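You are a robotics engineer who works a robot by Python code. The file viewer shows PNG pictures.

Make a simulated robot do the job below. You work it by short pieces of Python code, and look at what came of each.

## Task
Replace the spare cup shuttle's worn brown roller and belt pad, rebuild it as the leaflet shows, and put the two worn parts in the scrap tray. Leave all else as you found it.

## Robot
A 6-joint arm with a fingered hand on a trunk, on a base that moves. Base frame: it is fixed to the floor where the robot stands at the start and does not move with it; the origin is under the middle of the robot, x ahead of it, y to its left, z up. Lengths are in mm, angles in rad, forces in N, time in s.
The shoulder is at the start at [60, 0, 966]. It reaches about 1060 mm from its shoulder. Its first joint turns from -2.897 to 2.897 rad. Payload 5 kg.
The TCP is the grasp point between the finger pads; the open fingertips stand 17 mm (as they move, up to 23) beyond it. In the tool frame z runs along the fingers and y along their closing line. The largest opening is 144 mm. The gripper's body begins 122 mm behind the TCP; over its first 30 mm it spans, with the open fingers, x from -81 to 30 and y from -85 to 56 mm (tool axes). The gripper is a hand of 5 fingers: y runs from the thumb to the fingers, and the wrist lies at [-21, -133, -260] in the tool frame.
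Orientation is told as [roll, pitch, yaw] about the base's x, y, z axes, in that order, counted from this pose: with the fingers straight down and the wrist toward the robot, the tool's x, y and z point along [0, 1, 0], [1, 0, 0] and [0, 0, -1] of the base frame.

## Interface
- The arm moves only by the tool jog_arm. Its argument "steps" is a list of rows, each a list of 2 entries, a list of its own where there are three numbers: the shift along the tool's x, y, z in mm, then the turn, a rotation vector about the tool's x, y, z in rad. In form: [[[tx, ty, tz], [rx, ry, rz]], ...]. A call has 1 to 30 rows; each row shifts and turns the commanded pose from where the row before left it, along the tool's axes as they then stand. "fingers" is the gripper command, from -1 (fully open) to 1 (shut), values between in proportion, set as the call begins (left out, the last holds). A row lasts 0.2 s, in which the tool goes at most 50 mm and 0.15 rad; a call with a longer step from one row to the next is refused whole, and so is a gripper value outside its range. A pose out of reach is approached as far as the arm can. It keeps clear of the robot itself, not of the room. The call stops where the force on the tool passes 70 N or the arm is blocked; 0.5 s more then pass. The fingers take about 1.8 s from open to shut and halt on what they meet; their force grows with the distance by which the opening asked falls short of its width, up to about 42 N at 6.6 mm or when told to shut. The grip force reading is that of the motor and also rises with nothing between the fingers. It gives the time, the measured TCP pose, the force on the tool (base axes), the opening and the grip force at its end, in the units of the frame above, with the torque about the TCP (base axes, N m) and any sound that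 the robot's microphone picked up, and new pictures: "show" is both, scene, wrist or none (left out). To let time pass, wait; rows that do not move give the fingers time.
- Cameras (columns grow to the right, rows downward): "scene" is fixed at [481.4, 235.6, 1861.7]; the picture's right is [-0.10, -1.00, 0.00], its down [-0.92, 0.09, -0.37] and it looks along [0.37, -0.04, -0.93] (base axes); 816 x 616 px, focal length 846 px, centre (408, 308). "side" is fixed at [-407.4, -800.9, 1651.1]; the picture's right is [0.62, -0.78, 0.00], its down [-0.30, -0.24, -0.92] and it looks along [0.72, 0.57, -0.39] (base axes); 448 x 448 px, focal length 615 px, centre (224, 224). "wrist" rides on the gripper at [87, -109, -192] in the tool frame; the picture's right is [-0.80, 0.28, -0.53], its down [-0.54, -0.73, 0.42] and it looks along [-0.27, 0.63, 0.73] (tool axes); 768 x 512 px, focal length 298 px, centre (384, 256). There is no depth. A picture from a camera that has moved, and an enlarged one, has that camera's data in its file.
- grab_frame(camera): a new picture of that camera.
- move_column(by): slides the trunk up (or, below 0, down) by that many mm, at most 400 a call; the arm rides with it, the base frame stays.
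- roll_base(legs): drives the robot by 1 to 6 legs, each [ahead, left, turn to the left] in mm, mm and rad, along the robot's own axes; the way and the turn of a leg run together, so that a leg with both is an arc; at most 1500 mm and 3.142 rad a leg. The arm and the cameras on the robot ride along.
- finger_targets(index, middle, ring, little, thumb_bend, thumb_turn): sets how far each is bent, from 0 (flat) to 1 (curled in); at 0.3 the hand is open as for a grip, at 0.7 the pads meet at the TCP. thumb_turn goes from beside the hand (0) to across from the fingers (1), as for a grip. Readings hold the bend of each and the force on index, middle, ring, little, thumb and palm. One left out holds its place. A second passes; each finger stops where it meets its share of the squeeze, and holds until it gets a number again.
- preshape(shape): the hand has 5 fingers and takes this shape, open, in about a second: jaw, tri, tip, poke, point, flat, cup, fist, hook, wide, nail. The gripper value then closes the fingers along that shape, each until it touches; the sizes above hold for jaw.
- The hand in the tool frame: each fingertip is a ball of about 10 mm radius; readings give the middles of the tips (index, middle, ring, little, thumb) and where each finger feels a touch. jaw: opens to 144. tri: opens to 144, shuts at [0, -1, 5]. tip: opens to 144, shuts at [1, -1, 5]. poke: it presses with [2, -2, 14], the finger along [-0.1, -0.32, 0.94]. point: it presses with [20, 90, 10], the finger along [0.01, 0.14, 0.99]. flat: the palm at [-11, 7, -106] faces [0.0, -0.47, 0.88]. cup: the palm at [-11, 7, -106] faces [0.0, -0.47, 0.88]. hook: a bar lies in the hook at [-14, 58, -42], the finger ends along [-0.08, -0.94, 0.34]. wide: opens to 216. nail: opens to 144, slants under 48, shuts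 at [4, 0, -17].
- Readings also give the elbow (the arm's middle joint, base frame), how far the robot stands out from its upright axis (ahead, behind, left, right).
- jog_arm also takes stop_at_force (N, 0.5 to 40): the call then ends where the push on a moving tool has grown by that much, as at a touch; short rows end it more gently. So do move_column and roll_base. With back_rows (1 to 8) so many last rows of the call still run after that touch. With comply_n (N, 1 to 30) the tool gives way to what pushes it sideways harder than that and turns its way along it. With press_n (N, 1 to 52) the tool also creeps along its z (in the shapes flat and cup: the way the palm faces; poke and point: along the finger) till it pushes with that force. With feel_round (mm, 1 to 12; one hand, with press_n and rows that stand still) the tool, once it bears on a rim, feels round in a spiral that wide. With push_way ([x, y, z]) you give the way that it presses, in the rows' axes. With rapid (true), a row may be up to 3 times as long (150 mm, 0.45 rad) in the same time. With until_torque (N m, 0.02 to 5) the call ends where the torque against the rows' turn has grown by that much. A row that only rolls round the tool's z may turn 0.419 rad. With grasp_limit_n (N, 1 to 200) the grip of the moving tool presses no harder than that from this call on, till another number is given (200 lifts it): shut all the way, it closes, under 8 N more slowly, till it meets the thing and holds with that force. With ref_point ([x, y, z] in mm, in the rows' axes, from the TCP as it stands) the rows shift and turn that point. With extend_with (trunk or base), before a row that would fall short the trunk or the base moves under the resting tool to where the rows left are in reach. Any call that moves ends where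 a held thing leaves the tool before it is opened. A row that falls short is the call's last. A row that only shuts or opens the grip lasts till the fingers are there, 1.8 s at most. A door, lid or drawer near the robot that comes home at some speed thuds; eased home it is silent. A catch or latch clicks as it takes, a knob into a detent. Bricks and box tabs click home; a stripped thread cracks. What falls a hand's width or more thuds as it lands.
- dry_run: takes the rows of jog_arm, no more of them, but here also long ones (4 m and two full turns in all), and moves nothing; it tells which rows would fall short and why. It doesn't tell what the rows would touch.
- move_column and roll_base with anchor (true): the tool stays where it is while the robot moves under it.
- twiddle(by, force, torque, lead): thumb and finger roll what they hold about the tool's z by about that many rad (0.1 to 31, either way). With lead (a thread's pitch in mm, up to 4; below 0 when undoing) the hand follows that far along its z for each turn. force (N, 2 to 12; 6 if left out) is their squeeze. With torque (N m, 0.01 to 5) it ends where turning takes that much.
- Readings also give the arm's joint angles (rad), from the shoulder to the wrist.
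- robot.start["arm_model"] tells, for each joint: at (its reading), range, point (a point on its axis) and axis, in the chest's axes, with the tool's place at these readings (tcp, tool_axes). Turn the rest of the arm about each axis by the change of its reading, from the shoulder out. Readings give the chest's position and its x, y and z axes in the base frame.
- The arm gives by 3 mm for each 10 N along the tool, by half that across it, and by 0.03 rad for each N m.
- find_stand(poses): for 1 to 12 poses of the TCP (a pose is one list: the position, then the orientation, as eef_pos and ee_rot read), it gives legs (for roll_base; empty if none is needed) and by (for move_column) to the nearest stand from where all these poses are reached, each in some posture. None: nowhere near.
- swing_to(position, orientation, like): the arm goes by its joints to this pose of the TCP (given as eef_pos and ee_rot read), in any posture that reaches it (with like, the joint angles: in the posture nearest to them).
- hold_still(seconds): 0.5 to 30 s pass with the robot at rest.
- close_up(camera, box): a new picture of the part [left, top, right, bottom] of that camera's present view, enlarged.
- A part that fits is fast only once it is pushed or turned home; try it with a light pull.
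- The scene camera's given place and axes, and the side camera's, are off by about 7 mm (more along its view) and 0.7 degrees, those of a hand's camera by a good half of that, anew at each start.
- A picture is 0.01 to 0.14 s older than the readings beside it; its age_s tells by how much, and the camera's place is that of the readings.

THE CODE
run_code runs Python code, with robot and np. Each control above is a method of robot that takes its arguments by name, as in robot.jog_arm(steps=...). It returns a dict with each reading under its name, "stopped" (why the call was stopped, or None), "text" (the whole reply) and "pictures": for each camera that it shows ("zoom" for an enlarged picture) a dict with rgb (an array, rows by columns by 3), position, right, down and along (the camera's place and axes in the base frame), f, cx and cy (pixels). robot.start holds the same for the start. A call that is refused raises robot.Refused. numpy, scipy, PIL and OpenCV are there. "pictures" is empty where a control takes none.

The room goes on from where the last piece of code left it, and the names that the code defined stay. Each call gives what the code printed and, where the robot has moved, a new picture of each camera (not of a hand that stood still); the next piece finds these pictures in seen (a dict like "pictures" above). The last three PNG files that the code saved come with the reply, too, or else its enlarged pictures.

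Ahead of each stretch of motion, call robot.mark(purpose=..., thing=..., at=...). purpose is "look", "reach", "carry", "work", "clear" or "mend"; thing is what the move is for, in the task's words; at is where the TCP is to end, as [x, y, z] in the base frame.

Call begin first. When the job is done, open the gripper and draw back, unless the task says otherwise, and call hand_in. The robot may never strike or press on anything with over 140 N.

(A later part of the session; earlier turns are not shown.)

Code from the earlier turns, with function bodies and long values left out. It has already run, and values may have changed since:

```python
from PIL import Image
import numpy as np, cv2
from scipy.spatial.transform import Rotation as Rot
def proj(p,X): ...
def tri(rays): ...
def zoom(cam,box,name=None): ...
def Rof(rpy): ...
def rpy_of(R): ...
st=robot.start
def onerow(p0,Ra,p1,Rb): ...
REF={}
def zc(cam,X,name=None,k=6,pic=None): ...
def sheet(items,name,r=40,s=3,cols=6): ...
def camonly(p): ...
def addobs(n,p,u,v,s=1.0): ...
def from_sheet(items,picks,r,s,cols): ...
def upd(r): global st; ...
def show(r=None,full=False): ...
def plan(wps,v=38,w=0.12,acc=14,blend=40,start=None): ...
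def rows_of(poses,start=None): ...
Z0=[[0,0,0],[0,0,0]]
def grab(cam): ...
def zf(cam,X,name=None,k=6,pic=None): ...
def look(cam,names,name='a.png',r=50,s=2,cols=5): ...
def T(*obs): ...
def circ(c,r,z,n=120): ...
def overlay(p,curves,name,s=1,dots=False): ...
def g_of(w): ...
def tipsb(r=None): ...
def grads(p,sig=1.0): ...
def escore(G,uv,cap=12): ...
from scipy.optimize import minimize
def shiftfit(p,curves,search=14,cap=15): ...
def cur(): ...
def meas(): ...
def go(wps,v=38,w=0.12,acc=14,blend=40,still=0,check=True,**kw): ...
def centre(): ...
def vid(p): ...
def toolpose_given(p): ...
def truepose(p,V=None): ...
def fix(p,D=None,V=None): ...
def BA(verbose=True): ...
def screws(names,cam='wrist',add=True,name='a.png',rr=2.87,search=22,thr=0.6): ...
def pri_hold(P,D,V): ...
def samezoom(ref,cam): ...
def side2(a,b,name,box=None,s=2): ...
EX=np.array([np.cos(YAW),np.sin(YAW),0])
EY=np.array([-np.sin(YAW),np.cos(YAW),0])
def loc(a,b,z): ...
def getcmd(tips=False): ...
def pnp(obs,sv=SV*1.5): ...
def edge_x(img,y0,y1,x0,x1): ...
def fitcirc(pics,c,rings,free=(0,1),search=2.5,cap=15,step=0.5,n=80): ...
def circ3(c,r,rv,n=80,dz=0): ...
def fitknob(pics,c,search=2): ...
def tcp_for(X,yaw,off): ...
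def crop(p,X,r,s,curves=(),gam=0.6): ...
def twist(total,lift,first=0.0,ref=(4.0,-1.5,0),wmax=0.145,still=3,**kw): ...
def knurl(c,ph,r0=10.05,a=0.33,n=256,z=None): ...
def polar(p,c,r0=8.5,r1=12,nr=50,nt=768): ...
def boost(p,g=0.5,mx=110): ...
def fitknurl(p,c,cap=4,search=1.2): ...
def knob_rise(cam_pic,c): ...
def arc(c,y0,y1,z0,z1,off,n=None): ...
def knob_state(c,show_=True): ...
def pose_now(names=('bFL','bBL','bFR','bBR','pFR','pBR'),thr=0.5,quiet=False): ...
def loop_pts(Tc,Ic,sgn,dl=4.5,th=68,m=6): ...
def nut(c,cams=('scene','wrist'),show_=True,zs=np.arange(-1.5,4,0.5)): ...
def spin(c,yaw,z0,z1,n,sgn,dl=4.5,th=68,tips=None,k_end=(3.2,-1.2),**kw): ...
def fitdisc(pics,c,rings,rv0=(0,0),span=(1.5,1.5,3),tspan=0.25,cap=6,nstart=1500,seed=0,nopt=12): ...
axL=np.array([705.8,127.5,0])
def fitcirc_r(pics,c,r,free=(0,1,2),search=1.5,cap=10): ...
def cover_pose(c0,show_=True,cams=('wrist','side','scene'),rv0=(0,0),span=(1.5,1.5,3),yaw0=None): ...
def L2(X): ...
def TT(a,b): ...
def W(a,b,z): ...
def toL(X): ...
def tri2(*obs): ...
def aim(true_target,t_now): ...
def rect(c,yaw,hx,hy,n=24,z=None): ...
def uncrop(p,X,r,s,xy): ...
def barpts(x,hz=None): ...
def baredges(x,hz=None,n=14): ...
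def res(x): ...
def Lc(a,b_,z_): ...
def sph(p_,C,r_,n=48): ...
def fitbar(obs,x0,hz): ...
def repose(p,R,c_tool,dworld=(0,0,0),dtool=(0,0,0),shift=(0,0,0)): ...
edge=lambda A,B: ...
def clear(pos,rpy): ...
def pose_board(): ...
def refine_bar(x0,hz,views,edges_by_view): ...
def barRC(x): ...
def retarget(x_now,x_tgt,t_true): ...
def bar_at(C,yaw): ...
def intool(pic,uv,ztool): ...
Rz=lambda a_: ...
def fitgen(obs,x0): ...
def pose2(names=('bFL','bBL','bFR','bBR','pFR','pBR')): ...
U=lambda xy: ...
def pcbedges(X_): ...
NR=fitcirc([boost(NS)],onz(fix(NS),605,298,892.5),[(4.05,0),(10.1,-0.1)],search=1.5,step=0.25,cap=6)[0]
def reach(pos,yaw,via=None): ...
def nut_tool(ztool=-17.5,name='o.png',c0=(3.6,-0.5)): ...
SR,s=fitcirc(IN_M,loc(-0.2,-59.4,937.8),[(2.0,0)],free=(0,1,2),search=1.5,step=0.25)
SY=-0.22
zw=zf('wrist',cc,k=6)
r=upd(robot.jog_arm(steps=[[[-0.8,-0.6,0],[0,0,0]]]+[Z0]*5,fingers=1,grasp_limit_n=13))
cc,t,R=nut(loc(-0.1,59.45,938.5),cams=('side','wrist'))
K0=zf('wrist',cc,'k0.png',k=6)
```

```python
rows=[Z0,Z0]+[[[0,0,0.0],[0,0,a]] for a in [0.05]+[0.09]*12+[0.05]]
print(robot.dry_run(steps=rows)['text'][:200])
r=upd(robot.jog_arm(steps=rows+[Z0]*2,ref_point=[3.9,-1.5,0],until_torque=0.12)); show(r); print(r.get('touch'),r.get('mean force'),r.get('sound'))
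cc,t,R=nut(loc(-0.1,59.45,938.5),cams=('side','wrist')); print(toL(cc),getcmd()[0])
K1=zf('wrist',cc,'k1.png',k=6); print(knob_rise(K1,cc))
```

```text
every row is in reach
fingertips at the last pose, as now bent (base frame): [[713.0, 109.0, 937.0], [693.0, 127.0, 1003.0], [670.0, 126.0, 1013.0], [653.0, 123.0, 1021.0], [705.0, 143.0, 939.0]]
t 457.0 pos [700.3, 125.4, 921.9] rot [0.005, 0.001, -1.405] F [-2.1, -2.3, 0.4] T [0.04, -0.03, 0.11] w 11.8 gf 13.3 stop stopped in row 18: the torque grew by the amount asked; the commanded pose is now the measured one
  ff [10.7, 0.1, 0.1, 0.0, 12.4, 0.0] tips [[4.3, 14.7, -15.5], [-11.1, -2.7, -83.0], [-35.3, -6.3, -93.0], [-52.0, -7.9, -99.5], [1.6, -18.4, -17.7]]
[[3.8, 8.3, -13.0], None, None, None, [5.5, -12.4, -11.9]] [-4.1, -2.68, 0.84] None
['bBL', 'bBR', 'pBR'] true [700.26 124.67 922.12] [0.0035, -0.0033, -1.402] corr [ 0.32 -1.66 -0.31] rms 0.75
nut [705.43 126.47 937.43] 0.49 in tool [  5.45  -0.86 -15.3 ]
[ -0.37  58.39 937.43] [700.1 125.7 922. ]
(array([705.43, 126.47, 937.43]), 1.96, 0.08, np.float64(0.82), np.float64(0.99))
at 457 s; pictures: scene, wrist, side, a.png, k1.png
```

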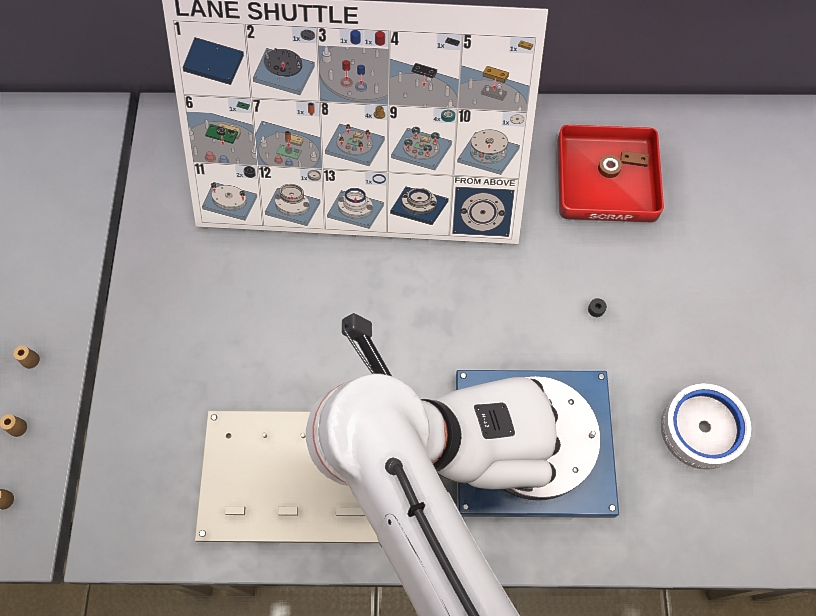

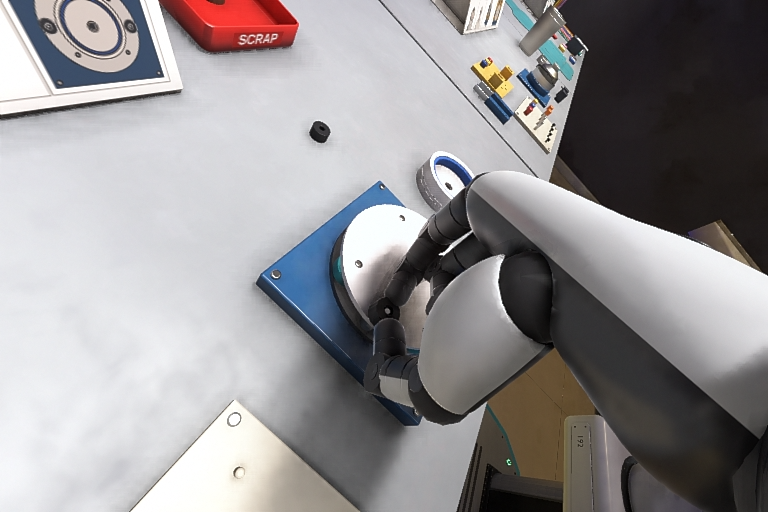

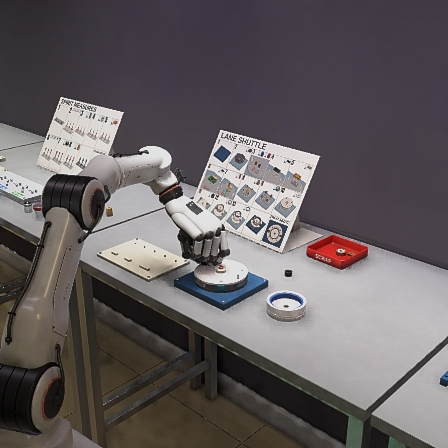

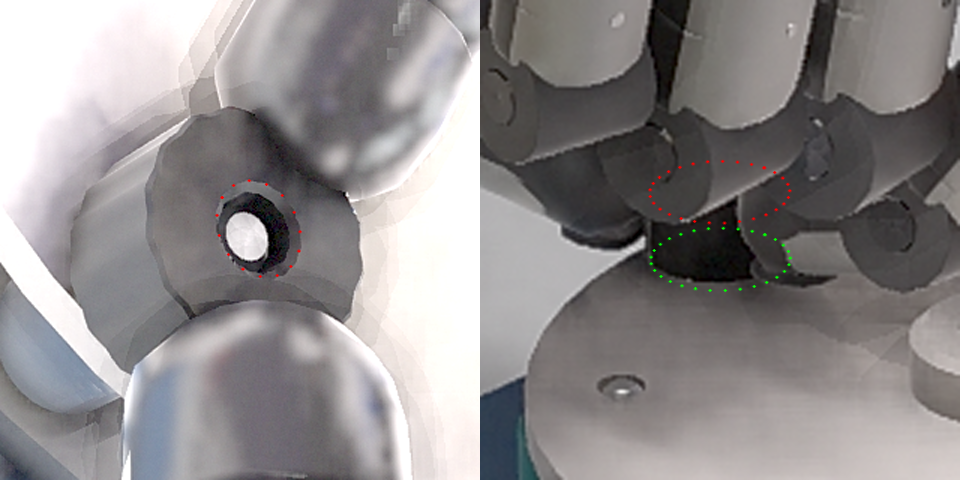

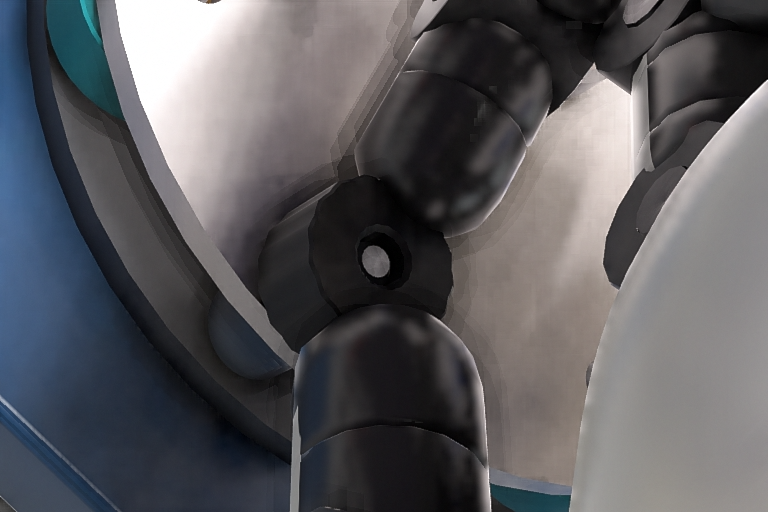

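```python
print(st["joints allow a turn about the tool's z of"])
for K in (K0,K1):
    c_,s_=fitcirc([boost(K)],loc(-0.5,59.5,939.5),[(4.05,0),(3.2,-0.85)],search=3,cap=6)
    print(c_,s_,fitknurl(K,c_,search=0.4))
for nm in ('sh_scene',):
    P=REF[nm]; P['cam']='scene'
    for b in (59.45,-59.45):
        try:
            c_,s_=fitcirc([boost(P)],loc(-0.1,b,939.4),[(4.05,0),(10.1,-0.1)],search=2,cap=6); print(toL(c_),s_,fitknurl(P,c_,search=0.4),knob_rise(P,c_))
        except Exception as e: print(e)
zs=zf('scene',NR,k=6); zw=zf('wrist',NR,k=6); zd=zf('side',NR,k=6)
c_,s_=fitcirc([boost(zs)],NR,[(4.05,0),(10.1,-0.1)],search=3,cap=6); print(c_,s_,NR)
Image.fromarray(np.hstack([crop(boost(zs),c_,80,3,[circ(c_,10.2,c_[2],24)],gam=1),crop(boost(zw),c_,120,2,[circ(c_,10.2,c_[2],24)],gam=1)])).save('a.png')
```

```text
[0.524, -3.491]
[705.42 127.7  939.5 ] 0.8431989782734173 (array([705.37, 127.81, 939.5 ]), np.float64(0.2283100524747919), np.float64(1.605946630216848))
[706.13 127.96 939.5 ] 0.8461705861248701 (array([706.17, 127.99, 939.5 ]), np.float64(0.03503368250160142), np.float64(1.7640462045354393))
[  0.53  59.59 939.4 ] 0.9418983301539858 (array([706.25, 127.58, 939.4 ]), np.float64(0.38653770396493214), np.float64(2.2853127310914)) (array([706.32, 127.54, 939.4 ]), 2.37, -0.09, np.float64(0.8), np.float64(0.97))
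[  0.47 -59.47 939.4 ] 0.8588929454491383 (array([694.61,   9.12, 939.4 ]), np.float64(0.01380425206219349), np.float64(1.9643499020520663)) (array([694.71,   9.1 , 939.4 ]), 2.2, -0.01, np.float64(0.94), np.float64(0.99))
[862.44 -35.54 892.5 ] 0.8619774575287478 [862.43 -35.55 892.5 ]
at 457 s; pictures: a.png
```

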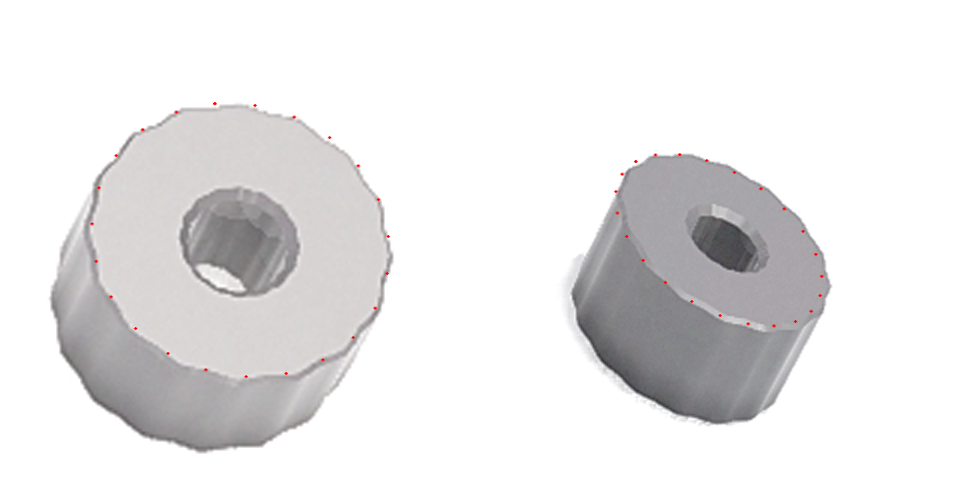

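```python
robot.mark(purpose='clear',thing='left thumb nut',at=[700,126,950])
r=upd(robot.jog_arm(steps=[Z0]*4+[[[0,0,-4],[0,0,0]],[[0,0,-10],[0,0,0]],[[0,0,-10],[0,0,0]]],fingers=g_of(27))); show(r)
RY=0.4
q=tcp_for(NR,RY,(3.6,-0.6)); q[2]=896
robot.mark(purpose='reach',thing='right thumb nut',at=[float(q[0]),float(q[1]),874])
p0,_=getcmd()
wps=[(p0+[8,-8,22],[0,0,-1.3]),(np.array([q[0]-8,q[1]+8,960]),[0,0,RY-0.05]),(q,[0,0,RY])]
r=go(wps,v=38,w=0.14,acc=14,blend=35,still=1)
t_,R_=truepose(grab('wrist')); print(t_,getcmd()[0], R_.T@(NR-t_))
k=nut_tool(float((R_.T@(NR-t_))[2]))
```

```text
t 459.7 pos [700.0, 125.7, 945.8] rot [0.003, 0.001, -1.405] F [-0.8, 0.6, -0.4] T [0.0, -0.04, 0.04] w 27.6 gf 0.1 stop None
  ff [0.0, 0.1, 0.0, 0.0, 0.1, 0.0] tips [[2.8, 24.0, -16.1], [-12.1, -6.1, -66.7], [-34.4, -9.9, -79.1], [-51.0, -12.3, -87.9], [2.4, -25.4, -17.6]]
t 463.6 pos [865.1, -39.7, 897.9] rot [0.001, 0.0, 0.397] F [0.0, 0.3, -0.3] T [-0.04, 0.0, 0.01] w 27.6 gf 0.0 stop None
  ff [0.0, 0.1, 0.0, 0.0, 0.0, 0.1] tips [[2.8, 24.0, -16.1], [-12.1, -6.1, -66.7], [-34.4, -9.9, -79.1], [-51.0, -12.3, -87.9], [2.4, -25.4, -17.6]]
[865.89 -38.88 897.6 ] [864.5  -38.55 896.  ] [ 4.42 -1.89  5.1 ]
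nut in tool [ 4.7  -0.13  5.1 ] 0.75
at 464 s; pictures: scene, wrist, side, o.png
```

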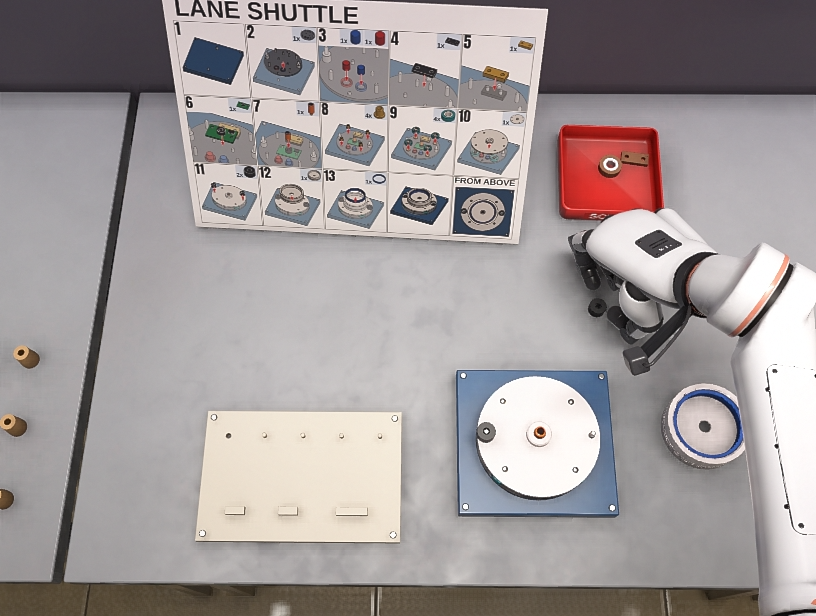

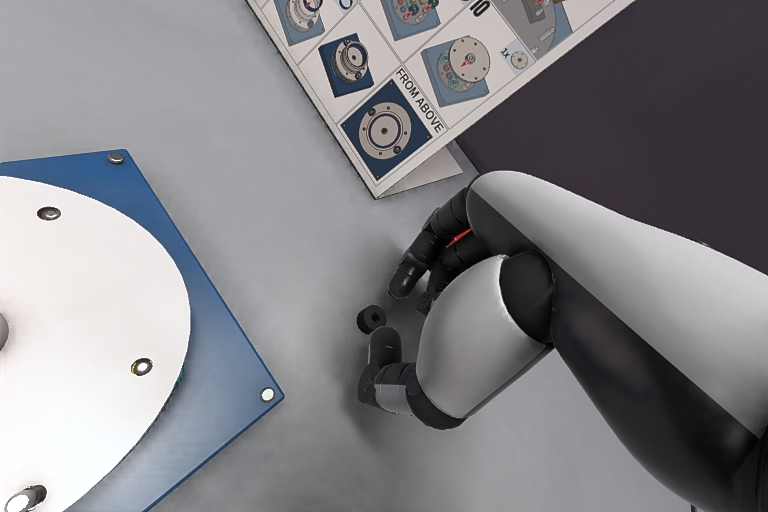

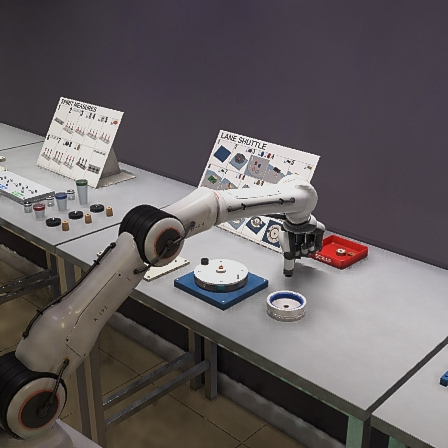

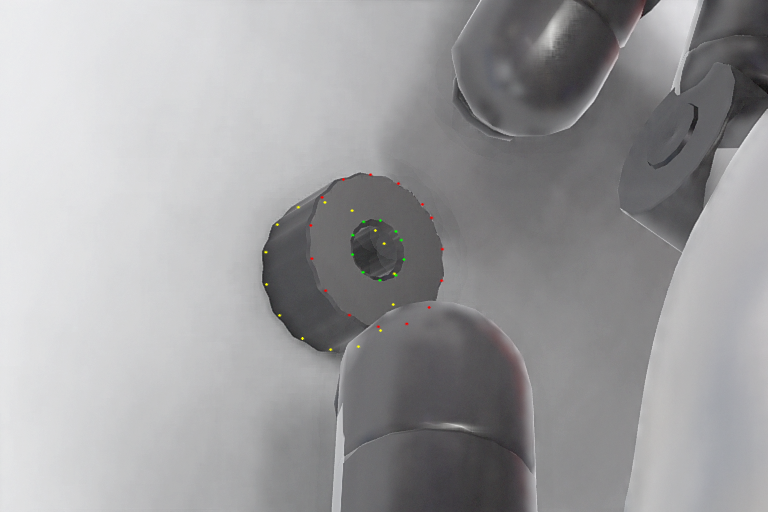

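```python
zs=zf('scene',loc(0,0,935),'s1.png',k=5)
zl=zf('scene',loc(0,59.5,939.4),k=6)
c_,s_=fitcirc([boost(zl)],loc(-0.1,59.5,939.4),[(4.05,0),(10.1,-0.1)],search=2,cap=6); print('left nut',toL(c_),s_,fitknurl(zl,c_,search=0.4),knob_rise(zl,c_))
zr=zf('scene',SR,k=6)
c_,s_=fitcirc([boost(zr)],SR,[(2.0,0)],search=2,step=0.2,n=30); print('right stud',toL(c_),s_,toL(SR)); SR2=c_
p0,Rc=getcmd()
d=Rc@np.array([0.8,0.2,0]); dz=[4,6,5,3,2,1.2,0.8]
rows=[[(Rc.T@(d*(i==0)+[0,0,-a])).tolist(),[0,0,0]] for i,a in enumerate(dz)]
r=upd(robot.jog_arm(steps=rows+[Z0],stop_at_force=3)); show(r); print(r.get('touch'))
t_,R_=truepose(grab('wrist')); print(t_,getcmd()[0], R_.T@(NR-t_))
k=nut_tool(-17.8)
```

```text
left nut [  0.53  59.64 939.4 ] 0.9241472882714294 (array([706.46, 127.63, 939.4 ]), np.float64(0.0033070810334513007), np.float64(2.2234748954136014)) (array([706.46, 127.65, 939.4 ]), 2.27, 0.03, np.float64(0.84), np.float64(0.96))
right stud [ -2.26 -58.3  937.9 ] 0.2919771138264671 [ -0.15 -59.47 937.9 ]
t 465.9 pos [865.7, -36.8, 873.6] rot [-0.001, -0.002, 0.397] F [1.5, -1.4, 2.4] T [0.05, -0.02, -0.03] w 27.6 gf 0.0 stop None
  ff [1.8, 0.1, 0.1, 0.0, 0.1, 0.1] tips [[2.8, 24.0, -16.1], [-12.1, -6.1, -66.7], [-34.4, -9.9, -79.1], [-51.0, -12.3, -87.9], [2.4, -25.4, -17.6]]
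[[7.7, 18.4, -5.7], None, None, None, None]
[866.57 -37.62 874.37] [864.3  -37.65 874.  ] [  3.47  -2.99 -18.15]
nut in tool [  3.05  -1.55 -17.8 ] 0.72
at 466 s; pictures: scene, wrist, side, s1.png, o.png
```

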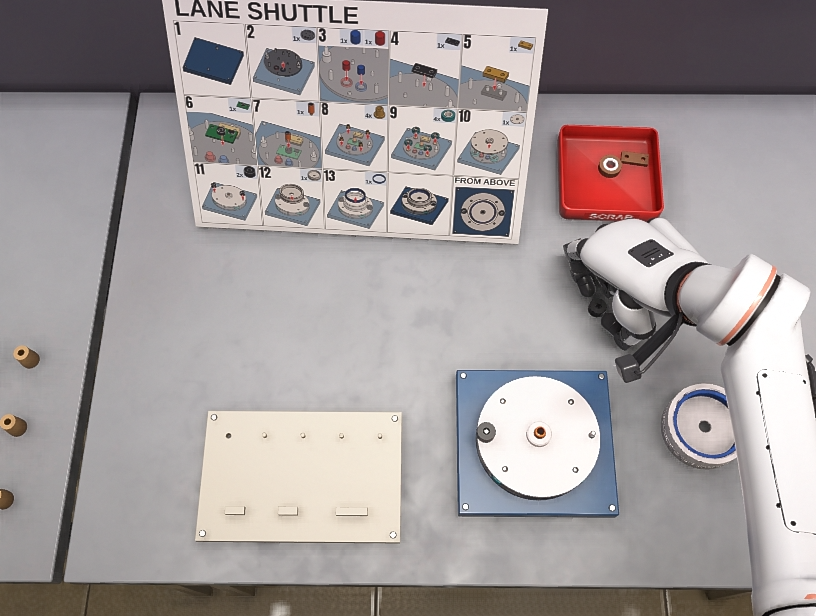

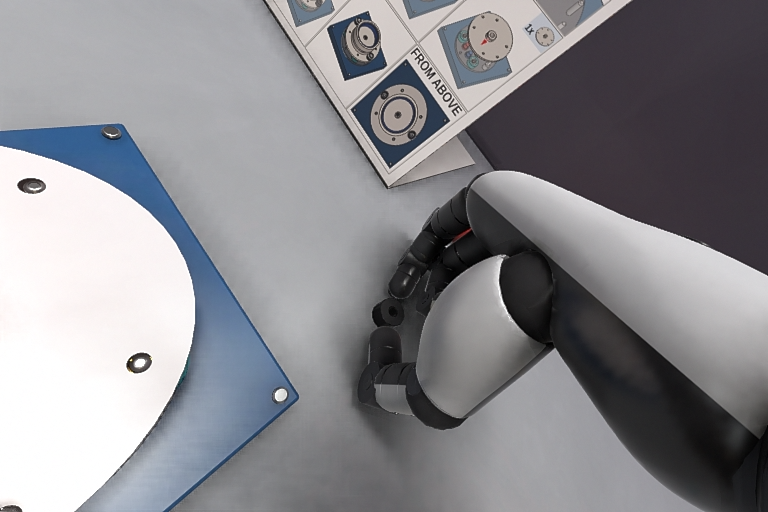

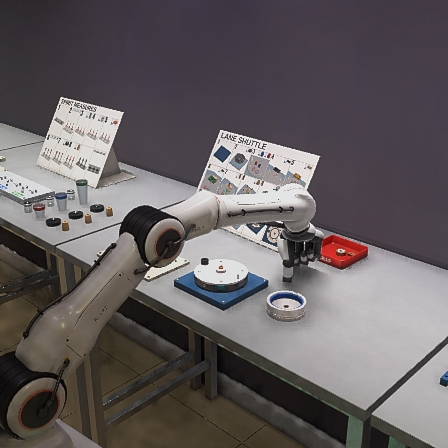

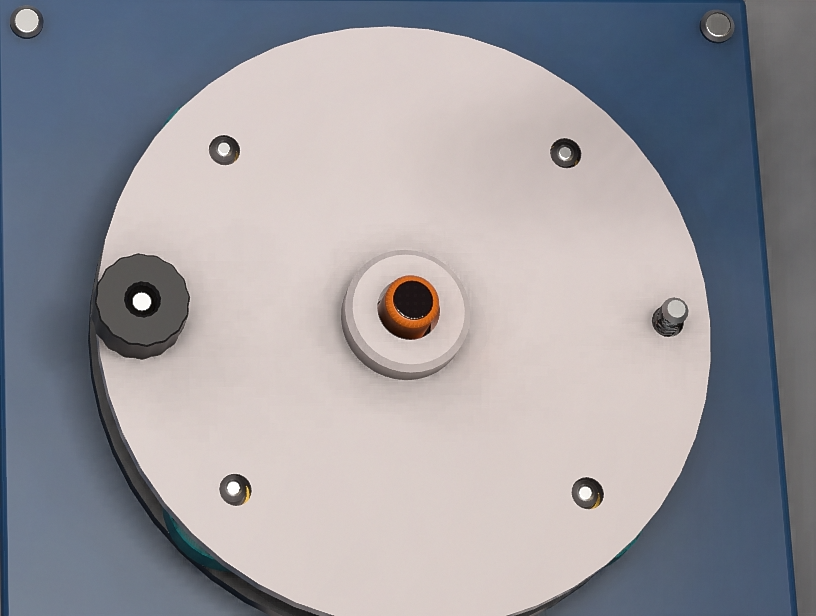

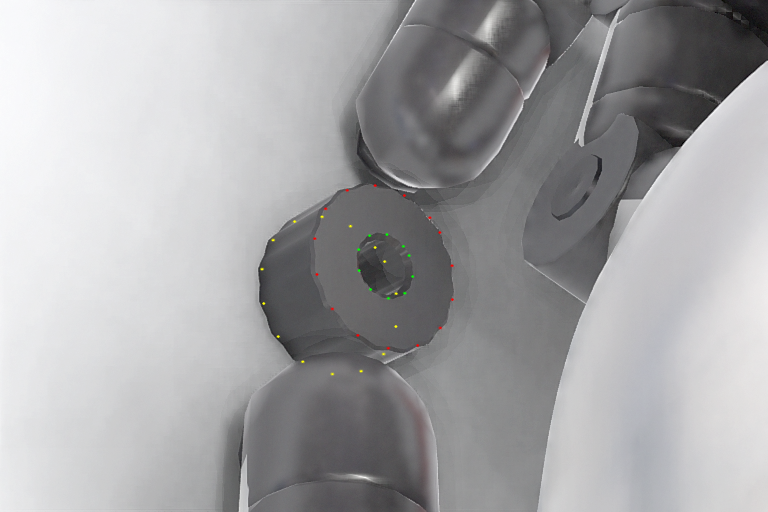

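```python
r=upd(robot.jog_arm(steps=[[[0,0,-0.3],[0,0,0]]]+[Z0]*8,fingers=1,grasp_limit_n=8)); show(r); print(r.get('touch'),r.get('mean force'))
k=nut_tool(-17.8)
zr=zf('scene',SR,k=6)
best=[fitcirc([zr],SR,[(rr,0)],search=1.5,step=0.2,n=30) for rr in (2.0,2.2)]
for c_,s_ in best: print(toL(c_),s_)
Image.fromarray(crop(zr,SR,60,5,[circ(best[0][0],2.0,SR[2],16),circ(SR,2.0,SR[2],16)],gam=1)).save('a.png')
```

```text
t 468.6 pos [865.0, -36.8, 874.4] rot [-0.001, 0.0, 0.397] F [0.1, -0.5, 0.4] T [0.02, 0.01, -0.01] w 16.0 gf 7.7 stop None
  ff [5.9, 0.0, 0.0, 0.1, 5.8, 0.1] tips [[4.2, 16.8, -15.7], [-12.0, -2.9, -83.6], [-35.2, -7.1, -92.6], [-52.2, -7.7, -100.1], [2.9, -20.2, -17.9]]
[[4.0, 10.5, -17.3], None, None, None, [4.1, -11.2, -18.0]] [-0.32, 0.13, -0.09]
nut in tool [  2.43  -0.29 -17.8 ] 0.64
[ -0.52 -59.33 937.9 ] 0.8757312054096043
[ -0.17 -59.44 937.9 ] 0.7607259078614411
at 469 s; pictures: scene, wrist, side, o.png, a.png
```

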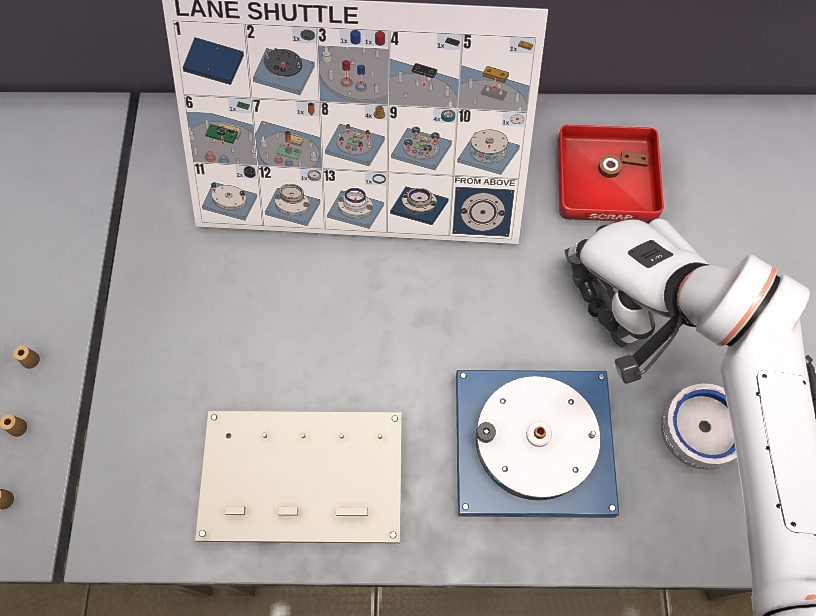

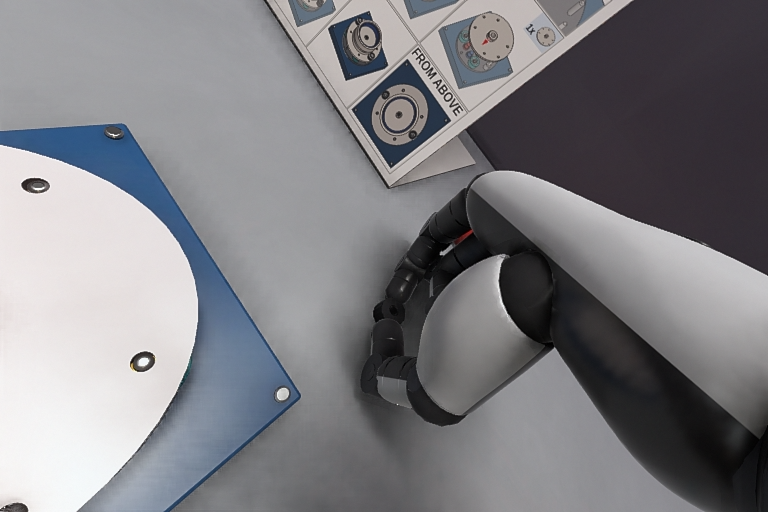

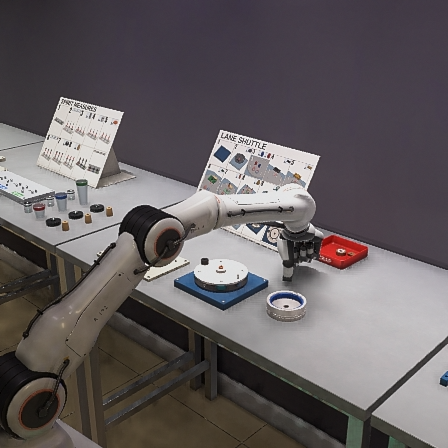

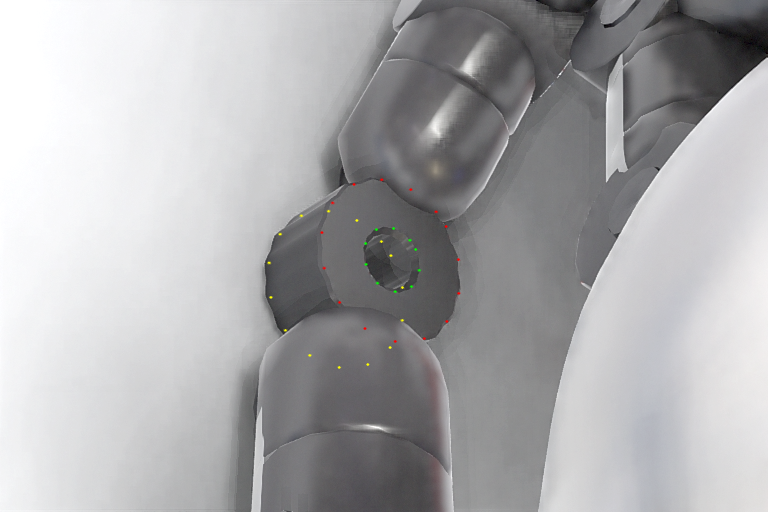

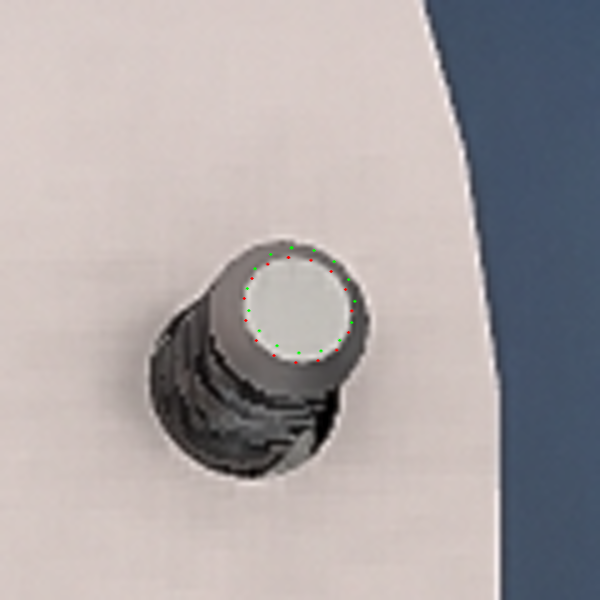

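```python
SR=loc(-0.5,-59.33,937.8); axR=np.array([SR[0],SR[1],0.])
RY2=0.9
q=tcp_for(SR,RY2,(2.5,-0.5)); q[2]=937.5
robot.mark(purpose='carry',thing='right thumb nut',at=[float(q[0]),float(q[1]),926])
p0,_=getcmd()
wps=[(p0+[0,0,30],[0,0,0.4]),(p0+[-25,7,84],[0,0,0.48]),(np.array([q[0]+6,q[1]-2,958]),[0,0,RY2-0.02]),(q,[0,0,RY2])]
r=go(wps,v=32,w=0.12,acc=9,blend=30,still=2)
t,R=pose2(); print(t,toL(t),getcmd()[0])
k=nut_tool(-17.7,c0=(2.5,-0.4))
C=t+R@k; print('nut',C,toL(C),toL(SR))
cc,t,R=nut(C-[0,0,1])
print(toL(cc))
z=zf('scene',SR+[0,0,8],'b.png',k=6)
```

```text
t 471.3 pos [696.5, 7.7, 937.8] rot [0.002, 0.002, 0.899] F [0.6, -1.1, 0.2] T [0.01, 0.0, -0.01] w 15.9 gf 8.3 stop None
  ff [5.6, 0.0, 0.0, 0.1, 5.7, 0.0] tips [[2.9, 16.7, -17.6], [-12.0, -2.9, -83.6], [-35.2, -7.1, -92.6], [-52.2, -7.7, -100.1], [2.9, -20.2, -17.9]]
['bFL', 'bBL', 'bFR', 'pFR', 'pBR'] true [695.41   8.69 938.68] [0.0015, 0.0017, 0.9005] corr [-0.17 -0.64  0.73] rms 0.54
[695.41   8.69 938.68] [  1.1  -59.81 938.68] [696.15   8.3  937.  ]
nut in tool [  2.33  -0.47 -17.7 ] 0.65
nut [693.33   9.77 956.38] [ -1.07 -58.93 956.38] [ -0.5  -59.33 937.8 ]
['bFL', 'bBL', 'bFR', 'pFR', 'pBR'] true [695.4    8.69 938.68] [0.0015, 0.0017, 0.9005] corr [-0.17 -0.64  0.74] rms 0.52
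nut [692.45   9.54 957.51] 0.66 in tool [  2.86  -1.2  -18.82]
[ -1.92 -59.25 957.51]
at 471 s; pictures: scene, wrist, side, o.png, a.png, b.png
```

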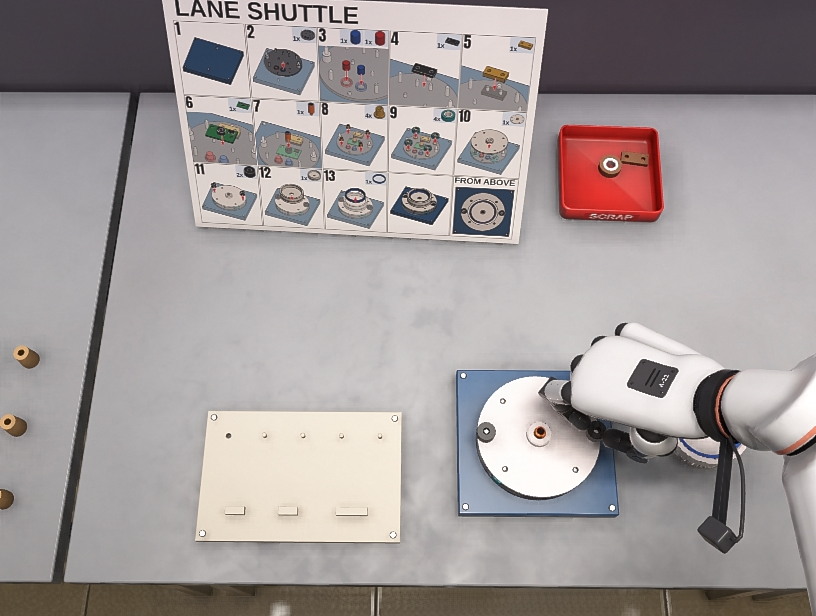

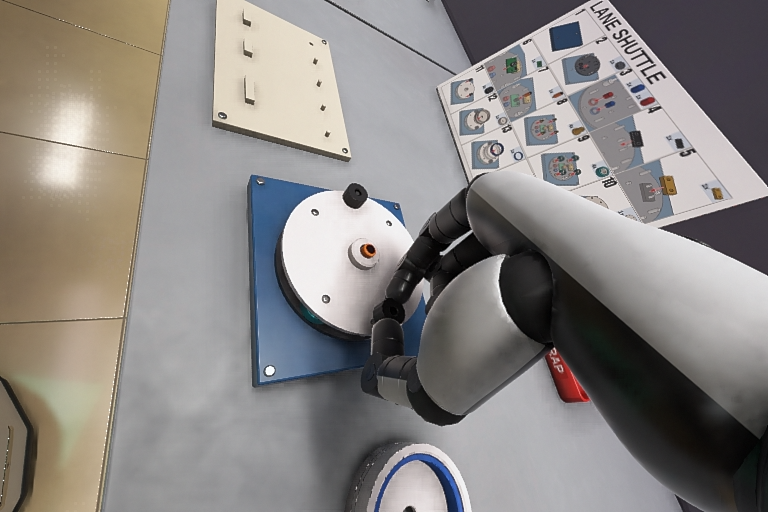

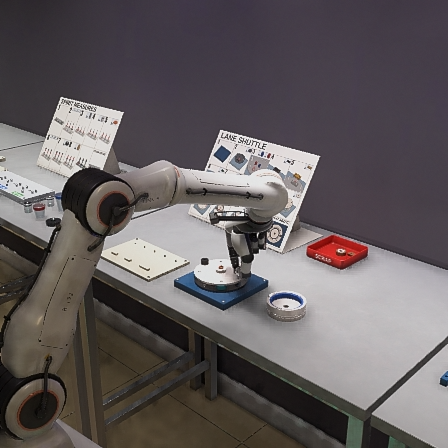

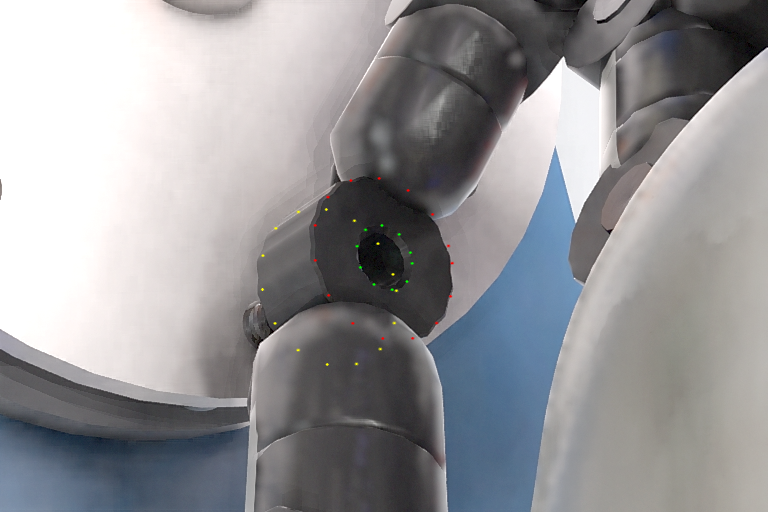

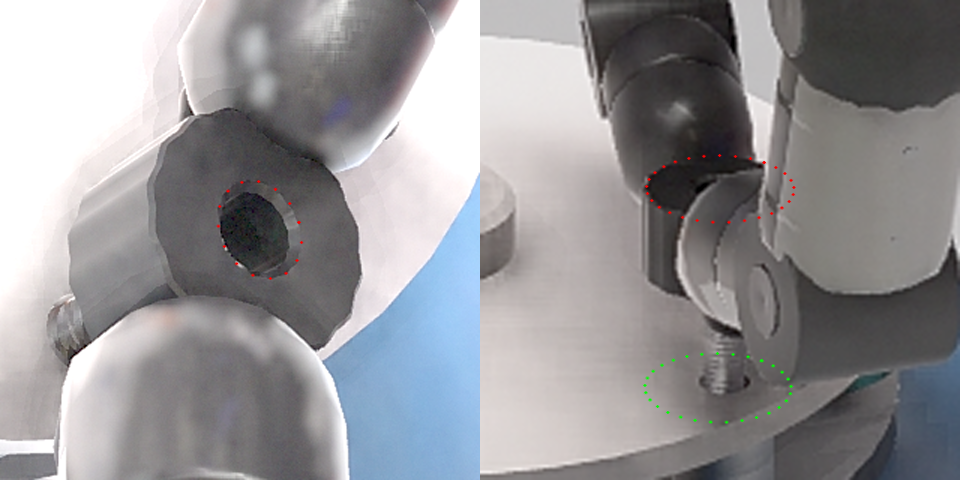

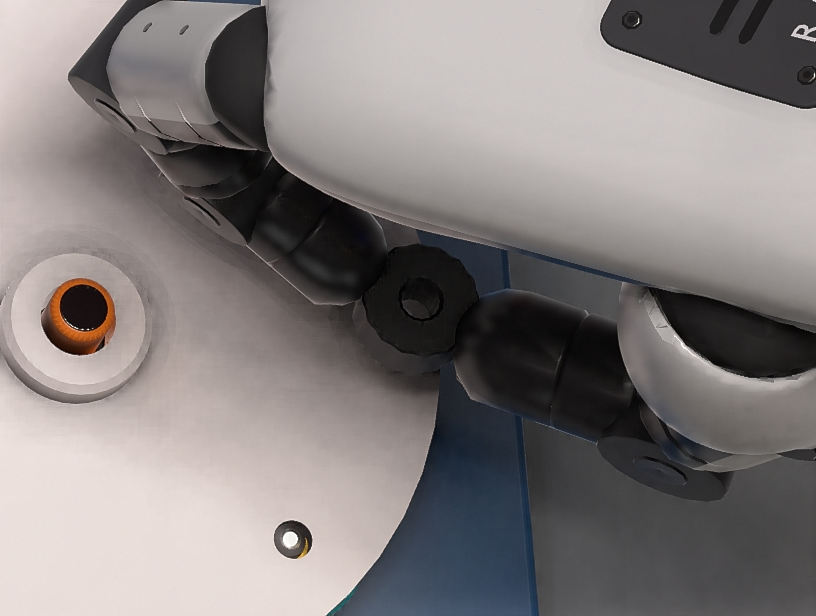

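```python
C0=np.array([692.8,9.6,957.0])
Zw=zf('wrist',C0,k=6); Zs=zf('scene',C0,k=6); Zd=zf('side',C0,k=6)
Image.fromarray(np.hstack([crop(boost(Zs),C0-[0,0,5],100,3,[],gam=1),crop(boost(Zw),C0-[0,0,5],150,2,[],gam=1)])).save('a.png')
```

```text
at 471 s; pictures: a.png
```

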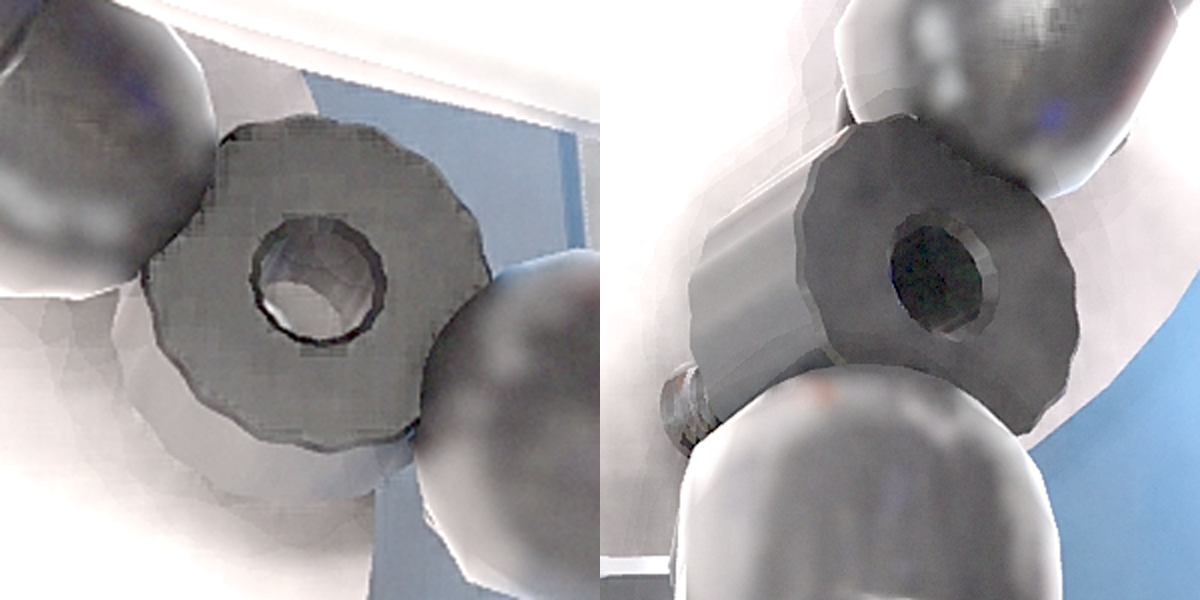

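```python
def nut5(pics,c0,name='a.png'):
    Bs=[boost(p) for p in pics]; Gs=[grads(b) for b in Bs]; Fs=[fix(b) for b in Bs]
    def curves(x,F):
        Rn=Rot.from_rotvec([x[3]/12,x[4]/12,0]).as_matrix(); c=x[:3]
        v=Rn.T@(F['position']-c); a=np.arctan2(v[1],v[0])
        def ring(r,z,lo=0,hi=2*np.pi,n=60):
            t=np.linspace(lo,hi,n); return c+np.stack([r*np.cos(t),r*np.sin(t),np.full(n,z)],1)@Rn.T
        return [(ring(4.05,0),1),(ring(3.2,-0.85),0.7),(ring(10.15,-0.3,n=90),1),(ring(10.15,-12.2,a-1.3,a+1.3,50),0.8),(ring(3.2,-11.7,a+np.pi-0.8,a+np.pi+0.8,20),0.3)]
    def sc(x): return -sum(w*escore(G,proj(F,cv),6) for G,F in zip(Gs,Fs) for cv,w in curves(x,F))
    rs=np.random.RandomState(0); res=[]
    for i in range(25):
        x0=np.r_[c0,0,0]+rs.randn(5)*[.6,.6,.8,.8,.8]
        s=minimize(sc,x0,method='Nelder-Mead',options=dict(initial_simplex=np.vstack([x0,x0+0.5*np.eye(5)]),xatol=.02,fatol=1e-3)); res.append((s.fun,s.x))
    res.sort(key=lambda a:a[0])
    for f,x in res[:3]: print(round(-f,3),toL(x[:3]),np.round(x[3:]/12,3))
    x=res[0][1]; Rn=Rot.from_rotvec([x[3]/12,x[4]/12,0]).as_matrix()
    ims=[crop(b,x[:3]-[0,0,5],int(100 if b['cam']=='scene' else 150),3 if b['cam']=='scene' else 2,[cv[::2] for cv,w in curves(x,F)],gam=1) for b,F in zip(Bs,Fs)]
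    Image.fromarray(np.hstack(ims)).save(name)
    return x[:3],Rn
Cn,Rn=nut5([Zs,Zw],C0)
B=Cn+Rn@[0,0,-12.5]; print('bottom',toL(B),'axis',Rn[:,2],'tilt in tool',R.T@Rot.from_matrix(Rn).as_rotvec())
```

```text
4.555 [ -1.79 -59.23 957.4 ] [-0.04  0.02]
4.555 [ -1.79 -59.23 957.41] [-0.04  0.02]
4.554 [ -1.78 -59.23 957.37] [-0.03  0.01]
bottom [ -2.   -59.7  944.91] axis [0.02 0.04 1.  ] tilt in tool [ 0.04 -0.01  0.  ]
at 471 s; pictures: a.png
```

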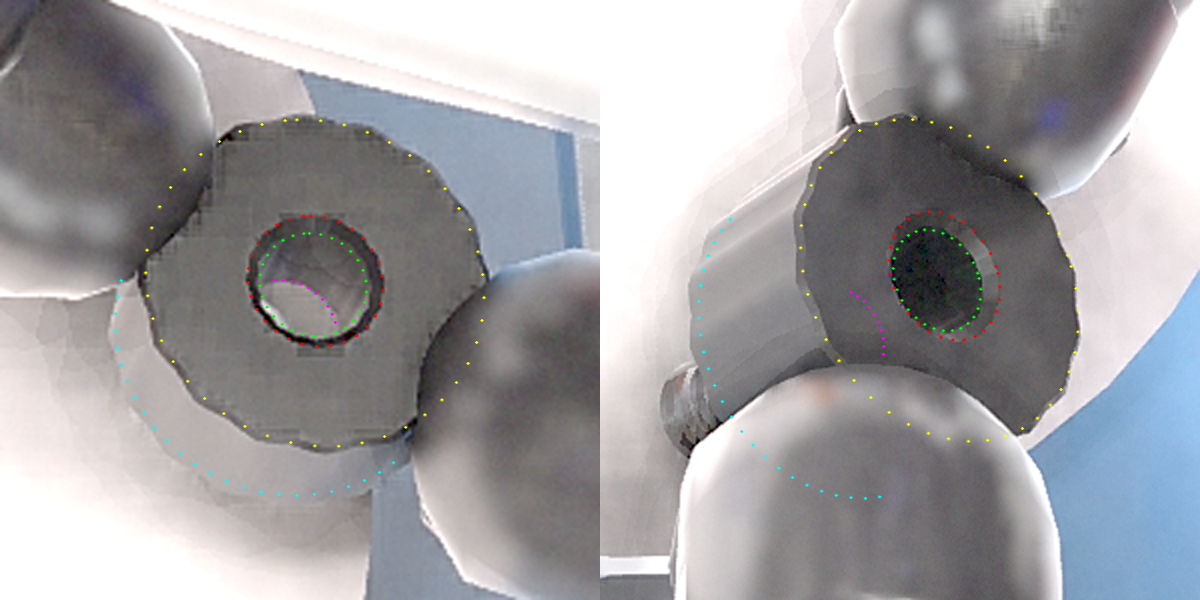

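```python
p0,Rc=getcmd()
kb=R.T@(B-t)
sh=EX*1.05+EY*0.25; sh=np.array([sh[0],sh[1],0.])
poses=[]; z=0
for i,a in enumerate((2.2,2.4,2.2,2,1.8,1.4,1.2,1.0)):
    z+=a; f=min(1,(i+1)/2)
    poses.append(repose(p0,Rc,kb,dtool=(-0.025*f,0,0),shift=sh*f+[0,0,-z]))
rows=rows_of(poses,start=(p0,Rc))
r=upd(robot.jog_arm(steps=rows+[Z0]*2,stop_at_force=2.8)); show(r); print(r.get('touch'),r.get('mean force'))
t,R=pose2(); print(t,toL(t),getcmd()[0])
C0=t+R@np.array([2.8,-1.1,-18.7])
Zw=zf('wrist',C0,k=6); Zs=zf('scene',C0,k=6)
Cn,Rn=nut5([Zs,Zw],C0); print('in tool',R.T@(Cn-t))
```

```text
t 473.5 pos [697.0, 8.5, 923.1] rot [0.001, -0.026, 0.899] F [0.6, -0.5, 1.2] T [0.02, 0.03, -0.01] w 16.0 gf 8.1 stop None
  ff [6.5, 0.0, 0.1, 0.0, 6.3, 0.0] tips [[2.9, 16.7, -17.6], [-12.0, -2.9, -83.6], [-35.2, -7.1, -92.6], [-52.2, -7.7, -100.1], [2.9, -20.2, -17.9]]
[[4.4, 8.8, -17.3], None, None, None, [2.7, -10.9, -17.4]] [1.15, -0.86, 1.92]
['bFL', 'bBL', 'bFR', 'pFR', 'pBR'] true [696.7    9.08 924.32] [-0.0008, -0.0272, 0.9008] corr [-1.17 -0.54  0.5 ] rms 0.61
[696.7    9.08 924.32] [  2.35 -59.29 924.32] [697.45   8.55 923.15]
4.628 [ -0.73 -59.33 943.83] [-0.07 -0.01]
4.628 [ -0.73 -59.32 943.83] [-0.07 -0.  ]
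4.626 [ -0.72 -59.32 943.81] [-0.07 -0.  ]
in tool [  2.55  -1.18 -19.55]
at 474 s; pictures: scene, wrist, side, a.png
```

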